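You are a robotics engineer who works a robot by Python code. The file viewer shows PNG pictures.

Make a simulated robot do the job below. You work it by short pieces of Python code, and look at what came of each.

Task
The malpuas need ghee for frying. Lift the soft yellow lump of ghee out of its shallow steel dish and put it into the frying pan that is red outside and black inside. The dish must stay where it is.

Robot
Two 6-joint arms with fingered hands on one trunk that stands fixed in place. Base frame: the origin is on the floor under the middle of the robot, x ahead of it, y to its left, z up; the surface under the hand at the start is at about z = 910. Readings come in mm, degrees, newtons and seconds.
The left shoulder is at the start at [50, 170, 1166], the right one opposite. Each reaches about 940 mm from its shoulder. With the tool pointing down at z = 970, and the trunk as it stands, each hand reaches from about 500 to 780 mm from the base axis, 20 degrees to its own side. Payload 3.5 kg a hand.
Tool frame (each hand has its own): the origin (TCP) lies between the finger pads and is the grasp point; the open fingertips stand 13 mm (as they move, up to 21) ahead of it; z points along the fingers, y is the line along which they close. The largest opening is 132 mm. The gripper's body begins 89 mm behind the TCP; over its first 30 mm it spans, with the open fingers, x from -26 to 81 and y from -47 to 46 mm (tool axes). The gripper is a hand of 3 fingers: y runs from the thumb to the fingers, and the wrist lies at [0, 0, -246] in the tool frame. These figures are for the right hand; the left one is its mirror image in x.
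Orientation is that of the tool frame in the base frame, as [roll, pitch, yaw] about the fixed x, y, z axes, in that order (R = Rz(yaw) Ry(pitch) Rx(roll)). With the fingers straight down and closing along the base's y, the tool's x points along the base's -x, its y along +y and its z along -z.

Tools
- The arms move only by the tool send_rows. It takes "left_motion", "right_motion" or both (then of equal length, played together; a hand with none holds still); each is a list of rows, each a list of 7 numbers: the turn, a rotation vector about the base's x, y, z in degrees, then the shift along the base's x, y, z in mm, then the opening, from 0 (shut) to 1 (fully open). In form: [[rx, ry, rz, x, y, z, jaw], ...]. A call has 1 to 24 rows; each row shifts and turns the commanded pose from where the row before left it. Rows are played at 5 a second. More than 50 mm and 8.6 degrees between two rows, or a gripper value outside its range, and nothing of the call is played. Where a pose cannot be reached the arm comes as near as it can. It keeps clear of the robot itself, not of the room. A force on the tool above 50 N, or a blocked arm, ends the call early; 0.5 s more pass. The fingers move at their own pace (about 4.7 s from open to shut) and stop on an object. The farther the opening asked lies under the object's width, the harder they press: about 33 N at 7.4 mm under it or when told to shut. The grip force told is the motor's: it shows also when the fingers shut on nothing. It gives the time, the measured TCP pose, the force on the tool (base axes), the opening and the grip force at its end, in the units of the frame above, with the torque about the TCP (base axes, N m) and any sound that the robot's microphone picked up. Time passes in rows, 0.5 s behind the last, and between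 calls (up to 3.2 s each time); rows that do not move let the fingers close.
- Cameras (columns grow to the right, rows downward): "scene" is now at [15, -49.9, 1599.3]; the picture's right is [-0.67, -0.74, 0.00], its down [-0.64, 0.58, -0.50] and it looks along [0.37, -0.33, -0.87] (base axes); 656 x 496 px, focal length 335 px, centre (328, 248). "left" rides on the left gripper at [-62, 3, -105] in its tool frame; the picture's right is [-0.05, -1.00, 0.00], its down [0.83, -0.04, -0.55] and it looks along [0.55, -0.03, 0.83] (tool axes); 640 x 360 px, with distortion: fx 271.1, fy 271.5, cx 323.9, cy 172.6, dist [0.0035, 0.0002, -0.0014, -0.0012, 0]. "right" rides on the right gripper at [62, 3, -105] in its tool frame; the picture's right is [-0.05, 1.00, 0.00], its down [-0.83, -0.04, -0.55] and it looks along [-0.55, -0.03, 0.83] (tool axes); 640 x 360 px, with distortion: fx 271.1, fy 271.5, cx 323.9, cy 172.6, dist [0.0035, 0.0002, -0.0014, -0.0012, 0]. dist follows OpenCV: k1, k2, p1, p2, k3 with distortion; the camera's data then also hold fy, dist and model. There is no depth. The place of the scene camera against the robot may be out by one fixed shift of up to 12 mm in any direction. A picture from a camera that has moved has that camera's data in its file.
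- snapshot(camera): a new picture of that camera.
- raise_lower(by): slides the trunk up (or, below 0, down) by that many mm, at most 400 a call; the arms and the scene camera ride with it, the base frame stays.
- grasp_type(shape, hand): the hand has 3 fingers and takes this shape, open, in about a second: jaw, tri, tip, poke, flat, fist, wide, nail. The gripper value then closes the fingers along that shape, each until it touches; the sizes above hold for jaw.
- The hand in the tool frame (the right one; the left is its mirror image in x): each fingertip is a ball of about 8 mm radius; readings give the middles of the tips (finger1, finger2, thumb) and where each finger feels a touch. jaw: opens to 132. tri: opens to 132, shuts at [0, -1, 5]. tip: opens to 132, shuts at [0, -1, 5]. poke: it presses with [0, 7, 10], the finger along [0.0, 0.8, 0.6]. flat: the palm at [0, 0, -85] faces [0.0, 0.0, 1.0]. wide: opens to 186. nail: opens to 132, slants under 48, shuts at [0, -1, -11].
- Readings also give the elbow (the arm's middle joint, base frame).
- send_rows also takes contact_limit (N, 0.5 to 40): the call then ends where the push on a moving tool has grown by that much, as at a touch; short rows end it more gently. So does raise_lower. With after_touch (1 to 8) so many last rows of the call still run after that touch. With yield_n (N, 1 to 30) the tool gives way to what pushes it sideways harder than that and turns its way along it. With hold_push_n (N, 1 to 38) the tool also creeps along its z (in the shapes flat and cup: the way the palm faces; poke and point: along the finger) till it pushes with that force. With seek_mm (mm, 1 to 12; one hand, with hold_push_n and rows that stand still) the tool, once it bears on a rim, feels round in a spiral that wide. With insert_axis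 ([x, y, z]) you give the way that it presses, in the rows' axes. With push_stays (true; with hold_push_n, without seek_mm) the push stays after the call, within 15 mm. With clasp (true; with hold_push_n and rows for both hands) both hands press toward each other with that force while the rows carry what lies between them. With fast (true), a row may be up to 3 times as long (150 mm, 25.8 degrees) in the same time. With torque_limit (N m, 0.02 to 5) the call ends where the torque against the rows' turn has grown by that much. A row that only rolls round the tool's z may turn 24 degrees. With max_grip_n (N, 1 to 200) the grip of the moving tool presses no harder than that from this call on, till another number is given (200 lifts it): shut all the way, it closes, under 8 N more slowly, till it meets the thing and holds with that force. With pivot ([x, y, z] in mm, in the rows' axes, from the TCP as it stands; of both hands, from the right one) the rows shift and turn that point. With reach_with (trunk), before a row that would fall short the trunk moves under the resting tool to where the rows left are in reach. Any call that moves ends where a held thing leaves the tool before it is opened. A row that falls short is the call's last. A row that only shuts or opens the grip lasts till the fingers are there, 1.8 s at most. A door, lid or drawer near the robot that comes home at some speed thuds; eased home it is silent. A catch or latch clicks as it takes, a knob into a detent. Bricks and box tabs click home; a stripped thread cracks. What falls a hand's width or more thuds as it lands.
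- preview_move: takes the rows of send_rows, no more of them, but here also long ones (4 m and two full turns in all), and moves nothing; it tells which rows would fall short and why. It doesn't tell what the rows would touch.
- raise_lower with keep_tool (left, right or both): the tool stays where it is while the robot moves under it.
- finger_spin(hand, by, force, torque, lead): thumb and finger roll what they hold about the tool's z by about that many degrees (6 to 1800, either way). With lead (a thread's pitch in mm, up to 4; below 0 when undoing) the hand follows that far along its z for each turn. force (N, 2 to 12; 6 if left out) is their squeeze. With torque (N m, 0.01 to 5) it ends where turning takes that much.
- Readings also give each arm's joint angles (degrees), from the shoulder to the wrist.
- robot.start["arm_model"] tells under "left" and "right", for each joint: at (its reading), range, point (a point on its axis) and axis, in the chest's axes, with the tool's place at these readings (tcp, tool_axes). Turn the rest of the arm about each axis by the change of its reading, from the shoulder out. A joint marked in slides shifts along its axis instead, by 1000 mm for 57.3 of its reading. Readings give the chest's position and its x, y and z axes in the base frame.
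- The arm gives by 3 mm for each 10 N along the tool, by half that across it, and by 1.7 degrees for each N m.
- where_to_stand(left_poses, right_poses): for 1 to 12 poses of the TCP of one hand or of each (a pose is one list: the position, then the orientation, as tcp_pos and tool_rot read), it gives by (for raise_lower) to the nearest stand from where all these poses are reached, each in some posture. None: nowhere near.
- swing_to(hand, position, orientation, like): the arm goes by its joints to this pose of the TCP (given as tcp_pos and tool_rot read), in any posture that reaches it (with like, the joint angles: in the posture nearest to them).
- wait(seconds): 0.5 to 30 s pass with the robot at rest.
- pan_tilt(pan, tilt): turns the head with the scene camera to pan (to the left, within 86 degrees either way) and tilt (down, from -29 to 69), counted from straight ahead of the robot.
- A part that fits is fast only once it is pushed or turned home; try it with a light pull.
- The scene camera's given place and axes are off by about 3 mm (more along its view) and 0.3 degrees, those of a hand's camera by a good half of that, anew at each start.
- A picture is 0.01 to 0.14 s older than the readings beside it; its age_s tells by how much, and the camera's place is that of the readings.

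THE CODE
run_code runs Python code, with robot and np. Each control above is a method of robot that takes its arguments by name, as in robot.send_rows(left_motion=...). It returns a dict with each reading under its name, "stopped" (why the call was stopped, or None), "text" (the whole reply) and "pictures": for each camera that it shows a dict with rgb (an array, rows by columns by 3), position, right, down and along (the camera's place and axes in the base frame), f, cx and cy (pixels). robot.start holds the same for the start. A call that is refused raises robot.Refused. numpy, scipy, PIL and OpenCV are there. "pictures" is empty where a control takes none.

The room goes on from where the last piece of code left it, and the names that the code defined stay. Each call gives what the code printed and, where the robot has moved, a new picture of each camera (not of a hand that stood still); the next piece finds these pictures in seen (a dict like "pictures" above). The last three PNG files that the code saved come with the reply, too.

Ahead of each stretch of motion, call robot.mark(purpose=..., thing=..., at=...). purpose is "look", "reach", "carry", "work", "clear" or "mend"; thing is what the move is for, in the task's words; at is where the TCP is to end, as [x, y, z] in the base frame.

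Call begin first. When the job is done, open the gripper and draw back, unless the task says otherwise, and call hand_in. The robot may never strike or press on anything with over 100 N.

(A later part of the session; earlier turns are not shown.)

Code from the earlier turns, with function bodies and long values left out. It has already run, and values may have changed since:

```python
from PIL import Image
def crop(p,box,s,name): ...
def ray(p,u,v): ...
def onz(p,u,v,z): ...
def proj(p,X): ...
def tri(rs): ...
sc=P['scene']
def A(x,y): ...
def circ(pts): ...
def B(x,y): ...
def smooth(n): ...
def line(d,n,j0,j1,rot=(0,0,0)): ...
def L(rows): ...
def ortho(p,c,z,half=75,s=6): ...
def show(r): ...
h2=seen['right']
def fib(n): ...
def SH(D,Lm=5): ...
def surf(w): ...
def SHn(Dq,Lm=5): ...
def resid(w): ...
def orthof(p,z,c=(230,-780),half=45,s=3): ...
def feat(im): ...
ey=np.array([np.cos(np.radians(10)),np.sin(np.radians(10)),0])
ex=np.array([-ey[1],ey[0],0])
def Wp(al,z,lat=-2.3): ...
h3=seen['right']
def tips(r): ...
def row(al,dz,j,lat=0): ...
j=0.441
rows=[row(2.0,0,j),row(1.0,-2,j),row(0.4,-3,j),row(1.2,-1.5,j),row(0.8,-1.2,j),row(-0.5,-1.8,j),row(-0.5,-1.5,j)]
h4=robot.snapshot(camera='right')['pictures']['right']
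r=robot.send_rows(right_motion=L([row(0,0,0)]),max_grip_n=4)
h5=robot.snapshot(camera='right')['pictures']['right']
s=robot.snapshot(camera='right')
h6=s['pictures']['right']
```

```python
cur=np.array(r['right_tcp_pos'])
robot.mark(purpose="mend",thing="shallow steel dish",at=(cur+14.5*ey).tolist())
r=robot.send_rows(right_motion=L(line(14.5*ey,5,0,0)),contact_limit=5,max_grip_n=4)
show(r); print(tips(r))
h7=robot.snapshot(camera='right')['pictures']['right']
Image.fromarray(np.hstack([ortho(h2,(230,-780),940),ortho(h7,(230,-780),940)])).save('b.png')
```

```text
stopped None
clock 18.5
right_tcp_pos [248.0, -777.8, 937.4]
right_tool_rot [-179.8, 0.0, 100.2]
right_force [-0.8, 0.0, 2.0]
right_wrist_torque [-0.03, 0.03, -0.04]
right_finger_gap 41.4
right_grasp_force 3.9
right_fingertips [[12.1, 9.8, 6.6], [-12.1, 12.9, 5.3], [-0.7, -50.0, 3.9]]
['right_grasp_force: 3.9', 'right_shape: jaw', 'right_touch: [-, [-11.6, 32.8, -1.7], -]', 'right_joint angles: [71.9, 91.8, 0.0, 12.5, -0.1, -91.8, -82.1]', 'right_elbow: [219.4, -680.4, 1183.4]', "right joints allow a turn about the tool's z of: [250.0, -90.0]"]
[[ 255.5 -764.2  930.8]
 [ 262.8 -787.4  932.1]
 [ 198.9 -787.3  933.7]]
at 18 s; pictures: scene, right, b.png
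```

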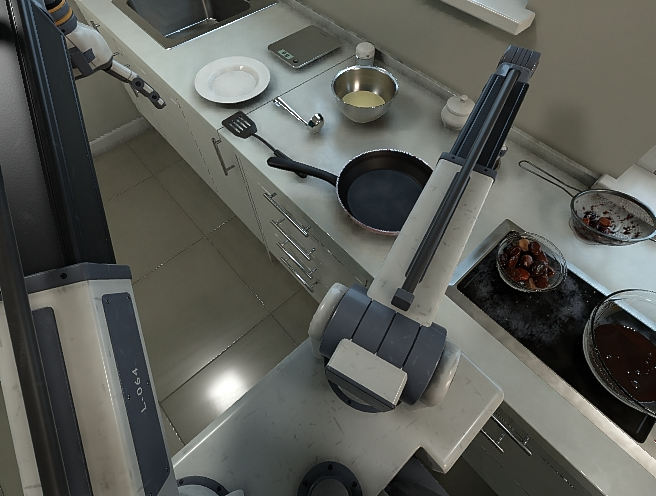

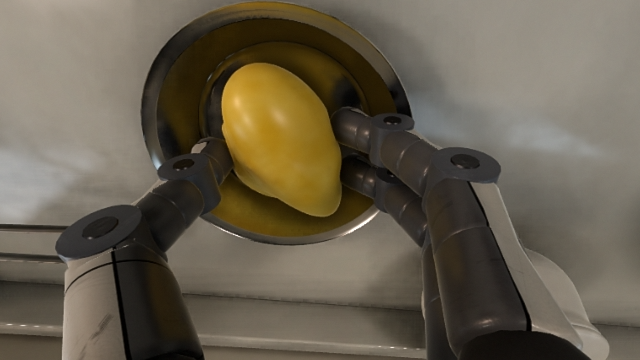

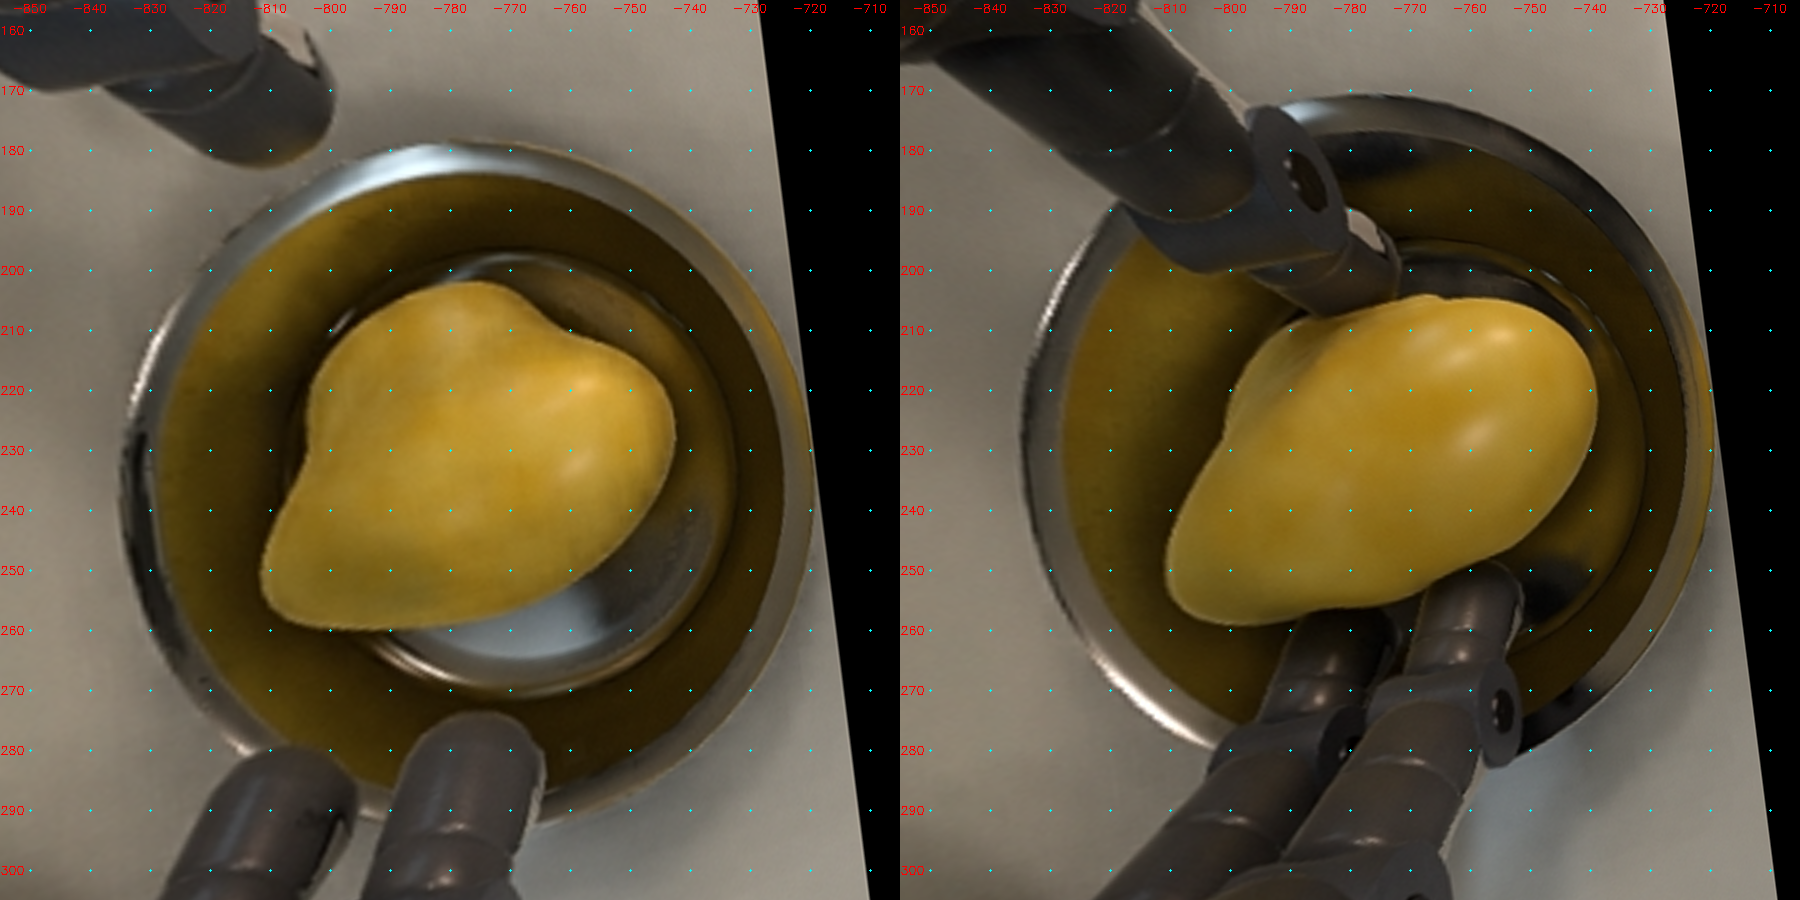

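```python
cur=np.array(r['right_tcp_pos'])
robot.mark(purpose="mend",thing="shallow steel dish",at=(cur+6.5*ey).tolist())
r=robot.send_rows(right_motion=L([row(3.5,0,0),row(3,0,0)]),contact_limit=5,max_grip_n=4)
print(r['stopped'],r['right_tcp_pos'],r['right_force'])
cur=np.array(r['right_tcp_pos'])
robot.mark(purpose="carry",thing="lump of ghee",at=(cur+[0,0,45]).tolist())
r=robot.send_rows(right_motion=L(line([0,0,45],7,0,0)),max_grip_n=4)
show(r); print(tips(r))
h8=robot.snapshot(camera='right')['pictures']['right']
Image.fromarray(np.hstack([ortho(h2,(230,-780),940),ortho(h8,(230,-780),940)])).save('b.png')
```

```text
None [256.1, -774.9, 937.4] [-0.8, -0.3, 1.6]
stopped None
clock 21.0
right_tcp_pos [254.9, -776.1, 982.7]
right_tool_rot [-179.9, 0.0, 100.2]
right_force [-0.4, 0.0, -1.2]
right_wrist_torque [0.0, 0.0, -0.03]
right_finger_gap 40.4
right_grasp_force 4.3
right_fingertips [[12.1, 9.8, 6.6], [-12.1, 12.9, 5.3], [-0.2, -48.9, 4.0]]
['right_grasp_force: 4.3', 'right_shape: jaw', 'right_joint angles: [71.3, 95.7, 0.0, 12.7, -0.1, -95.8, -81.5]', 'right_elbow: [222.1, -679.4, 1219.7]', "right joints allow a turn about the tool's z of: [250.0, -90.0]"]
[[ 262.4 -762.5  976.1]
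 [ 269.7 -785.7  977.4]
 [ 206.8 -785.   978.8]]
at 21 s; pictures: scene, right, b.png
```

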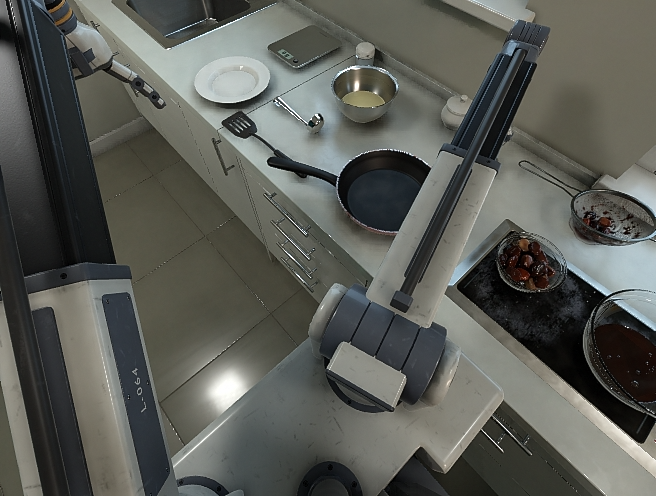

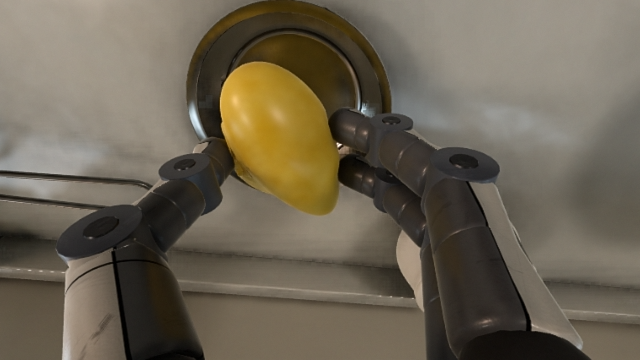

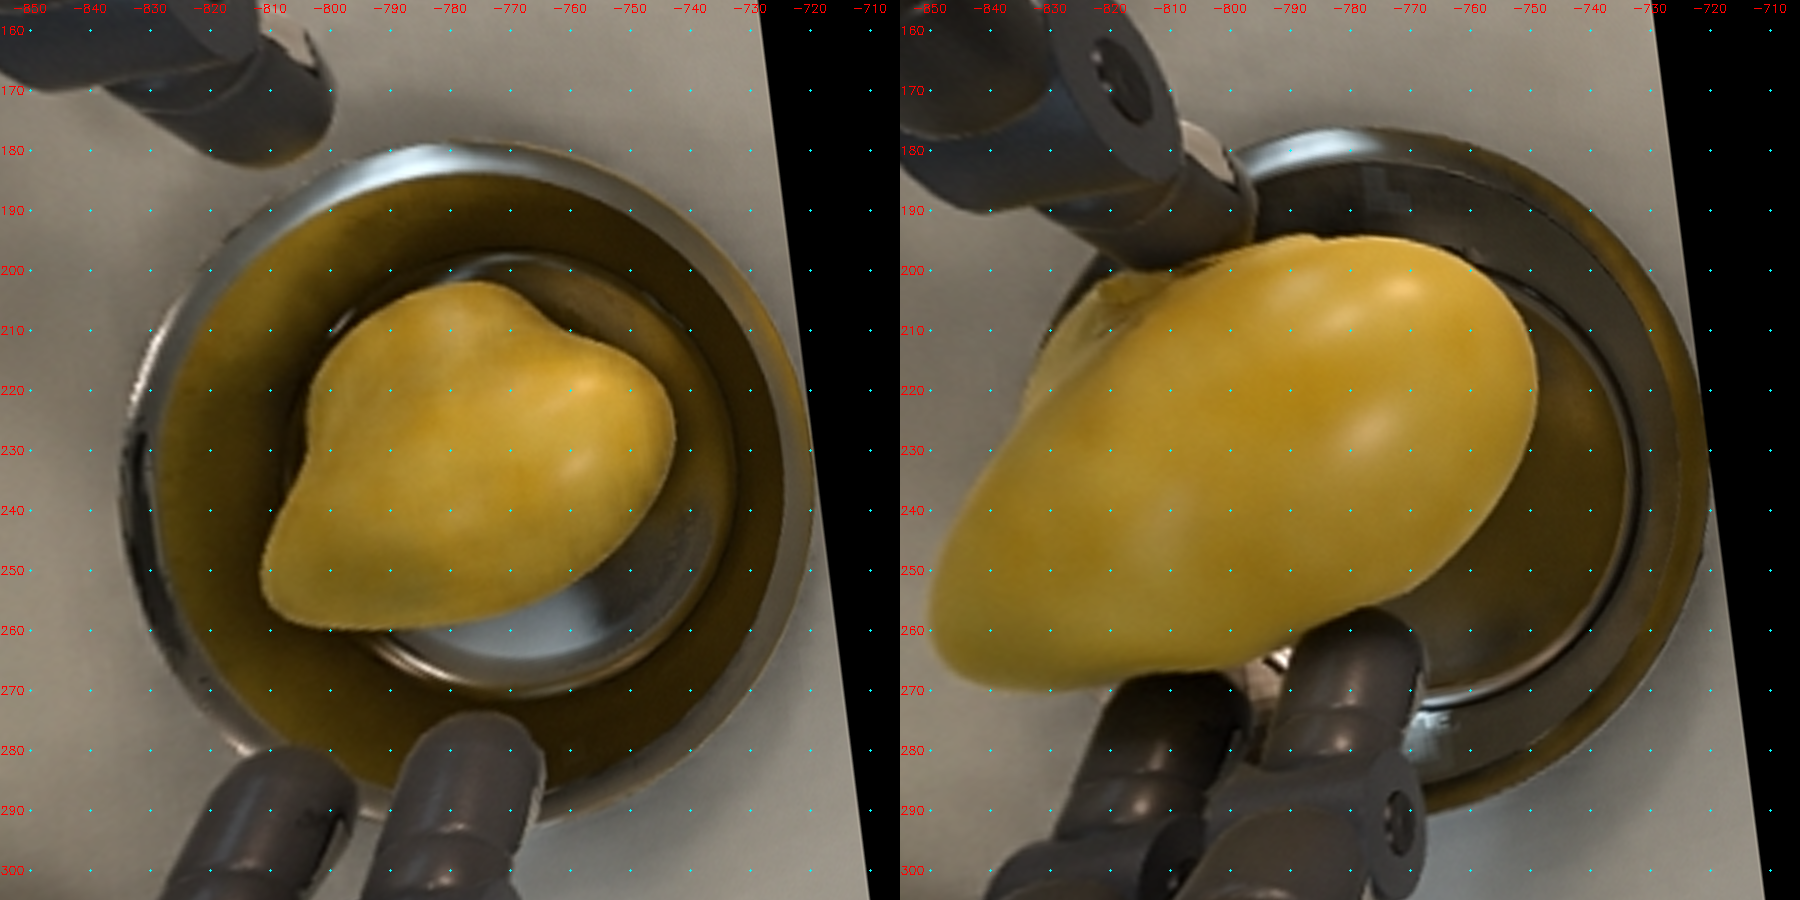

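```python
cur=np.array(r['right_tcp_pos']); end=np.array([325,-511,960.])
Cp=np.array([cur,cur+[0,5,65],end+[-5,-20,85],end])
t=smooth(18)[:,None]
path=(1-t)**3*Cp[0]+3*(1-t)**2*t*Cp[1]+3*(1-t)*t*t*Cp[2]+t**3*Cp[3]
rows=L([[0,0,0,*d,0] for d in np.diff(path,axis=0)])
print(path)
pv=robot.preview_move(right_motion=rows)['text']; print(pv)
if pv.startswith('every row'):
    robot.mark(purpose="carry",thing="lump of ghee",at=[325,-511,942])
    r=robot.send_rows(right_motion=rows,max_grip_n=4)
    show(r)
```

```text
[[ 254.9 -776.1  982.7]
 [ 254.9 -775.9  984.4]
 [ 255.1 -774.8  989.1]
 [ 255.9 -771.3  996. ]
 [ 257.8 -763.9 1004. ]
 [ 261.  -751.2 1012.2]
 [ 265.8 -732.7 1019.3]
 [ 272.2 -708.7 1024.7]
 [ 279.8 -680.2 1027.6]
 [ 288.1 -649.2 1027.6]
 [ 296.5 -617.8 1024.5]
 [ 304.3 -588.5 1018.4]
 [ 311.2 -563.  1009.8]
 [ 316.6 -542.8  999.4]
 [ 320.5 -528.2  988.3]
 [ 323.  -518.9  977.5]
 [ 324.3 -513.8  968.5]
 [ 324.9 -511.6  962.3]
 [ 325.  -511.   960. ]]
every row is in reach
right fingertips at the last pose, as now bent (base frame): [[333.0, -497.0, 954.0], [340.0, -520.0, 955.0], [277.0, -519.0, 956.0]]
stopped None
clock 24.9
right_tcp_pos [325.3, -511.1, 959.8]
right_tool_rot [-179.9, 0.0, 100.2]
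right_force [-0.2, -0.5, -0.8]
right_wrist_torque [0.0, -0.03, 0.01]
right_finger_gap 39.8
right_grasp_force 3.7
right_fingertips [[12.1, 9.8, 6.6], [-11.5, 12.7, 3.7], [-0.2, -48.9, 4.0]]
['right_grasp_force: 3.7', 'right_shape: jaw', 'right_joint angles: [51.0, 95.4, 0.0, 1.1, -0.1, -95.5, -61.2]', 'right_elbow: [261.7, -431.0, 1199.4]', "right joints allow a turn about the tool's z of: [230.0, -110.0]"]
at 25 s; pictures: scene, right
```

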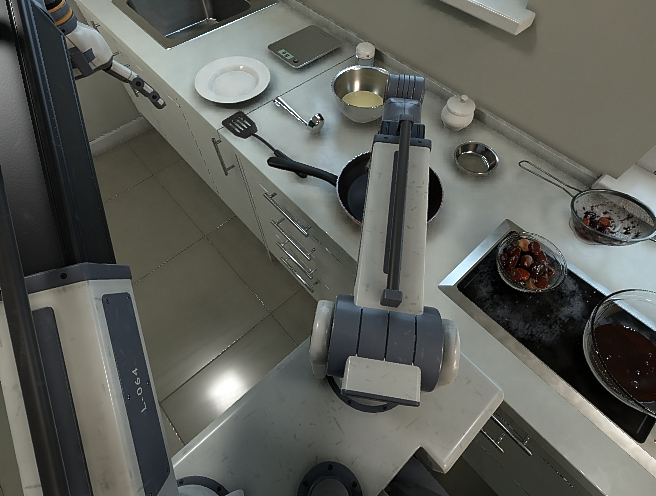

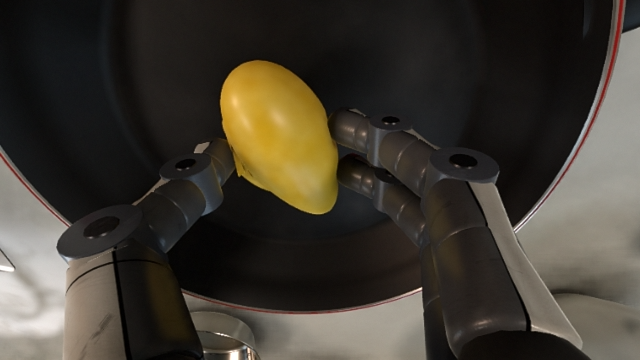

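```python
r=robot.send_rows(right_motion=L([[0,0,0,0,0,d,0] for d in (-4,-4,-3,-3,-2,-2,-2,-1.5)]),contact_limit=2,max_grip_n=4)
show(r)
```

```text
stopped stopped in row 8 (right hand): the force on the tool changed by as much as was asked; the commanded pose now lies on the row's line, as far along as the tool got
clock 27.1
right_tcp_pos [324.5, -510.2, 941.4]
right_tool_rot [-179.8, 0.0, 100.2]
right_force [0.0, 0.6, -0.1]
right_wrist_torque [0.03, 0.02, 0.0]
right_finger_gap 39.8
right_grasp_force 3.9
right_fingertips [[12.1, 9.8, 6.6], [-11.5, 12.7, 3.7], [-0.2, -48.9, 4.0]]
['right_grasp_force: 3.9', 'right_shape: jaw', 'right_joint angles: [51.0, 93.0, 0.0, 1.0, -0.1, -93.1, -61.2]', 'right_elbow: [261.8, -430.7, 1183.9]', "right joints allow a turn about the tool's z of: [230.0, -110.0]", "stopped in row 8 (right hand): the force on the tool changed by as much as was asked; the commanded pose now lies on the row's line, as far along as the tool got"]
at 27 s; pictures: scene, right
```

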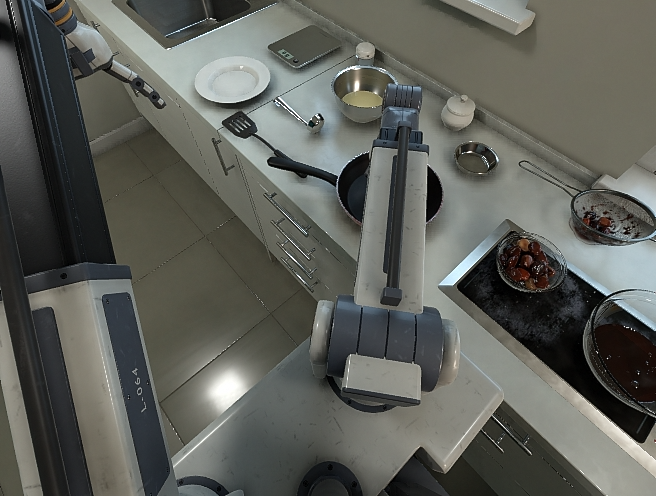

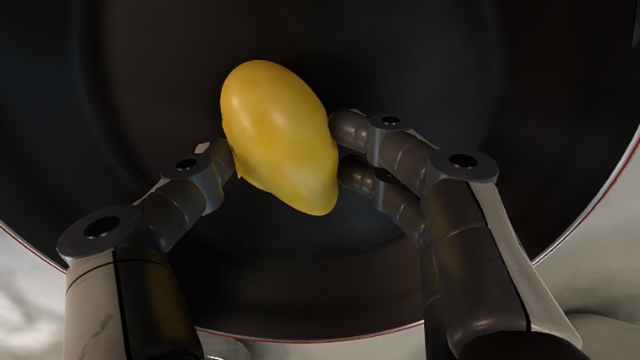

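```python
robot.mark(purpose="clear",thing="lump of ghee",at=[325,-511,1090])
r=robot.send_rows(right_motion=[[0,0,0,0,0,0,0.85]])
show(r)
```

```text
stopped None
clock 28.5
right_tcp_pos [324.5, -510.3, 941.4]
right_tool_rot [-179.9, 0.0, 100.2]
right_force [-0.8, -0.5, -0.4]
right_wrist_torque [-0.01, 0.02, 0.03]
right_finger_gap 112.0
right_grasp_force 0.1
right_fingertips [[12.0, 63.3, 5.9], [-11.8, 64.4, 5.0], [-0.4, -64.8, 4.0]]
['right_mean force: [0.19, 0.1, 0.21]', 'right_grasp_force: 0.1', 'right_shape: jaw', 'right_joint angles: [51.0, 93.0, 0.0, 1.0, -0.1, -93.1, -61.2]', 'right_elbow: [261.8, -430.7, 1183.9]', "right joints allow a turn about the tool's z of: [230.0, -110.0]"]
at 29 s; pictures: scene, right
```

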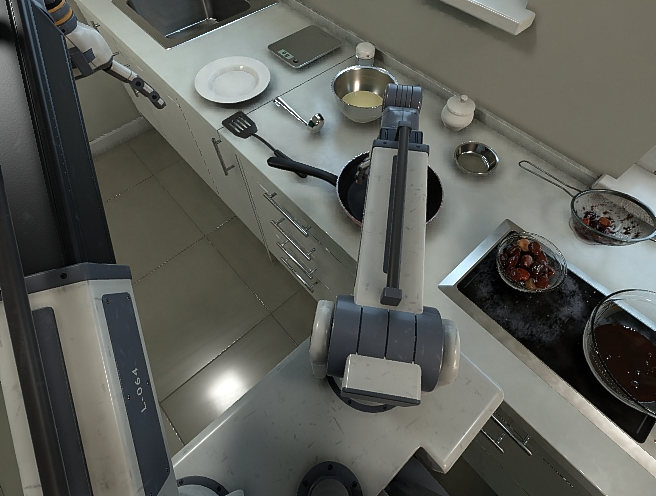

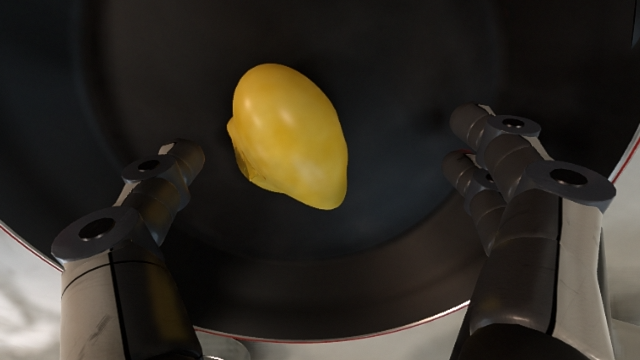

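```python
robot.mark(purpose="clear",thing="lump of ghee",at=[325,-510,1101])
r=robot.send_rows(right_motion=L(line([0,0,160],8,0.85,1.0)))
show(r)
sf=robot.snapshot(camera='scene')['pictures']['scene']
Image.fromarray(np.vstack([sc['rgb'][80:240,250:560],sf['rgb'][80:240,250:560]])).resize((1085,1120),Image.BICUBIC).save('a.png')
```

```text
stopped None
clock 30.5
right_tcp_pos [323.6, -509.0, 1101.5]
right_tool_rot [-179.9, 0.1, 100.2]
right_force [0.3, -0.6, 0.0]
right_wrist_torque [0.02, -0.04, 0.01]
right_finger_gap 131.2
right_grasp_force 0.2
right_fingertips [[12.5, 74.1, 5.5], [-12.2, 74.2, 4.3], [-0.4, -74.7, 4.1]]
['right_grasp_force: 0.2', 'right_shape: jaw', 'right_joint angles: [51.0, 112.7, 0.0, 3.0, -0.1, -112.7, -61.2]', 'right_elbow: [267.4, -440.8, 1310.5]', "right joints allow a turn about the tool's z of: [230.0, -110.0]"]
at 31 s; pictures: scene, right, a.png
```

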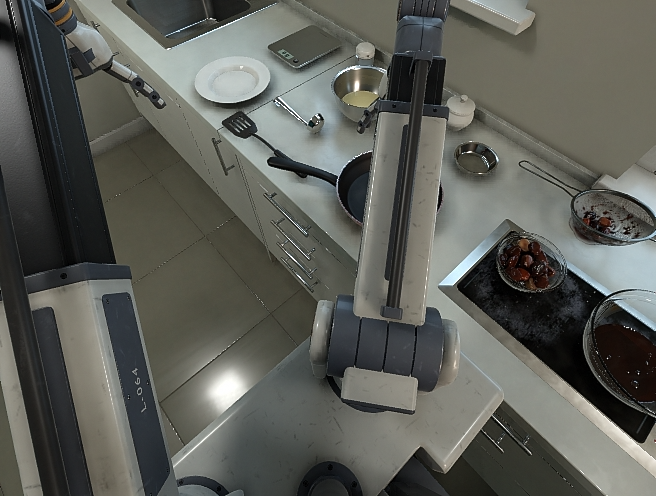

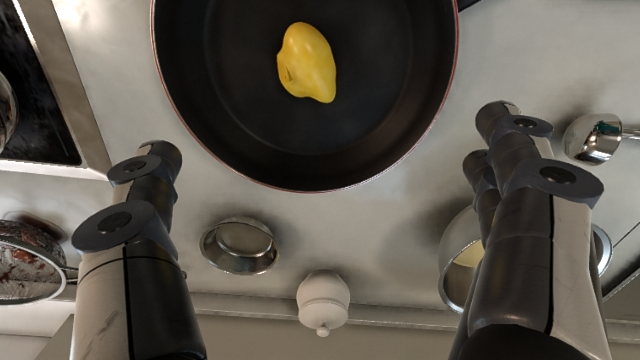

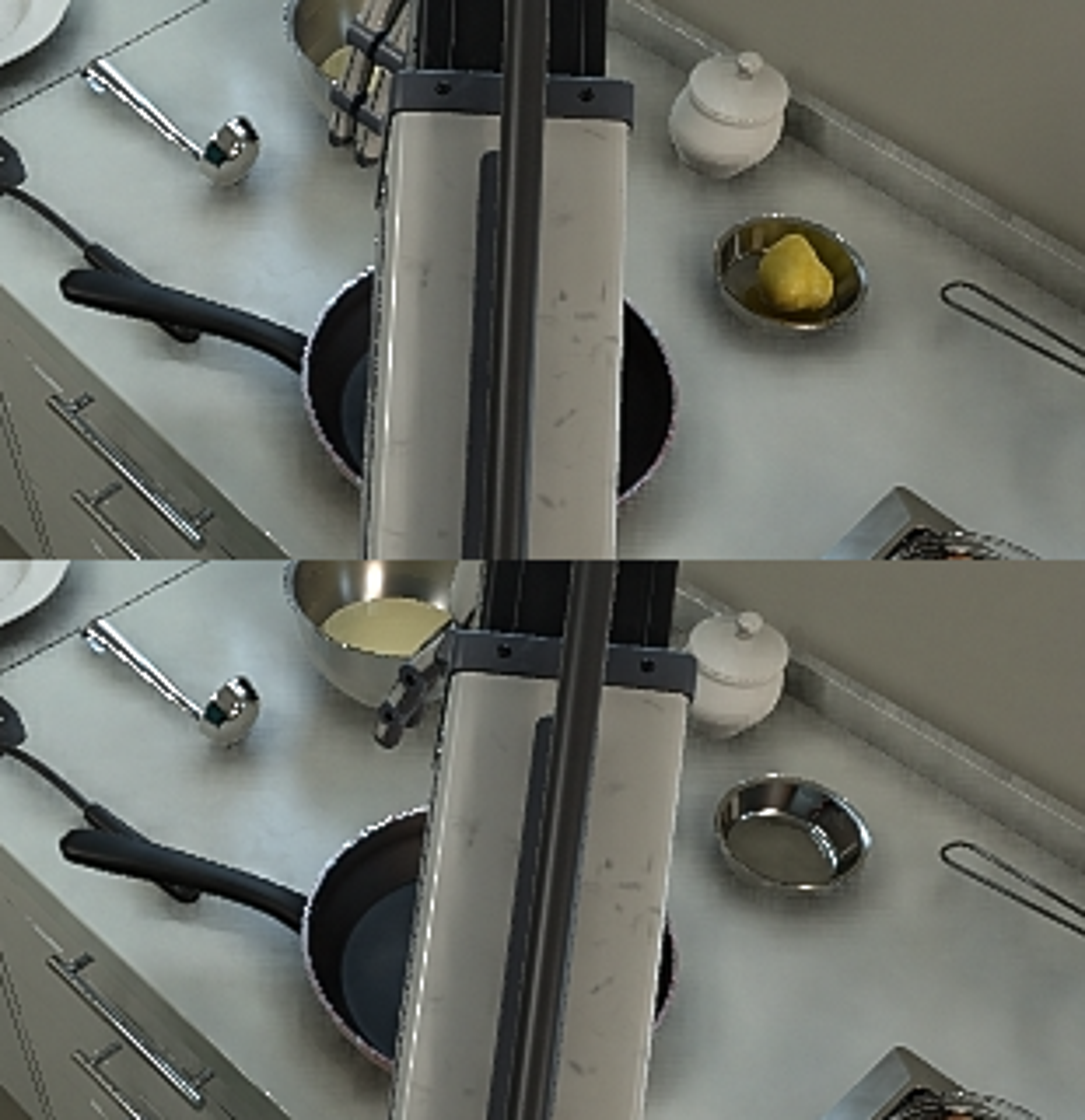

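Request:
hand_in()

```text
Handed in.
```

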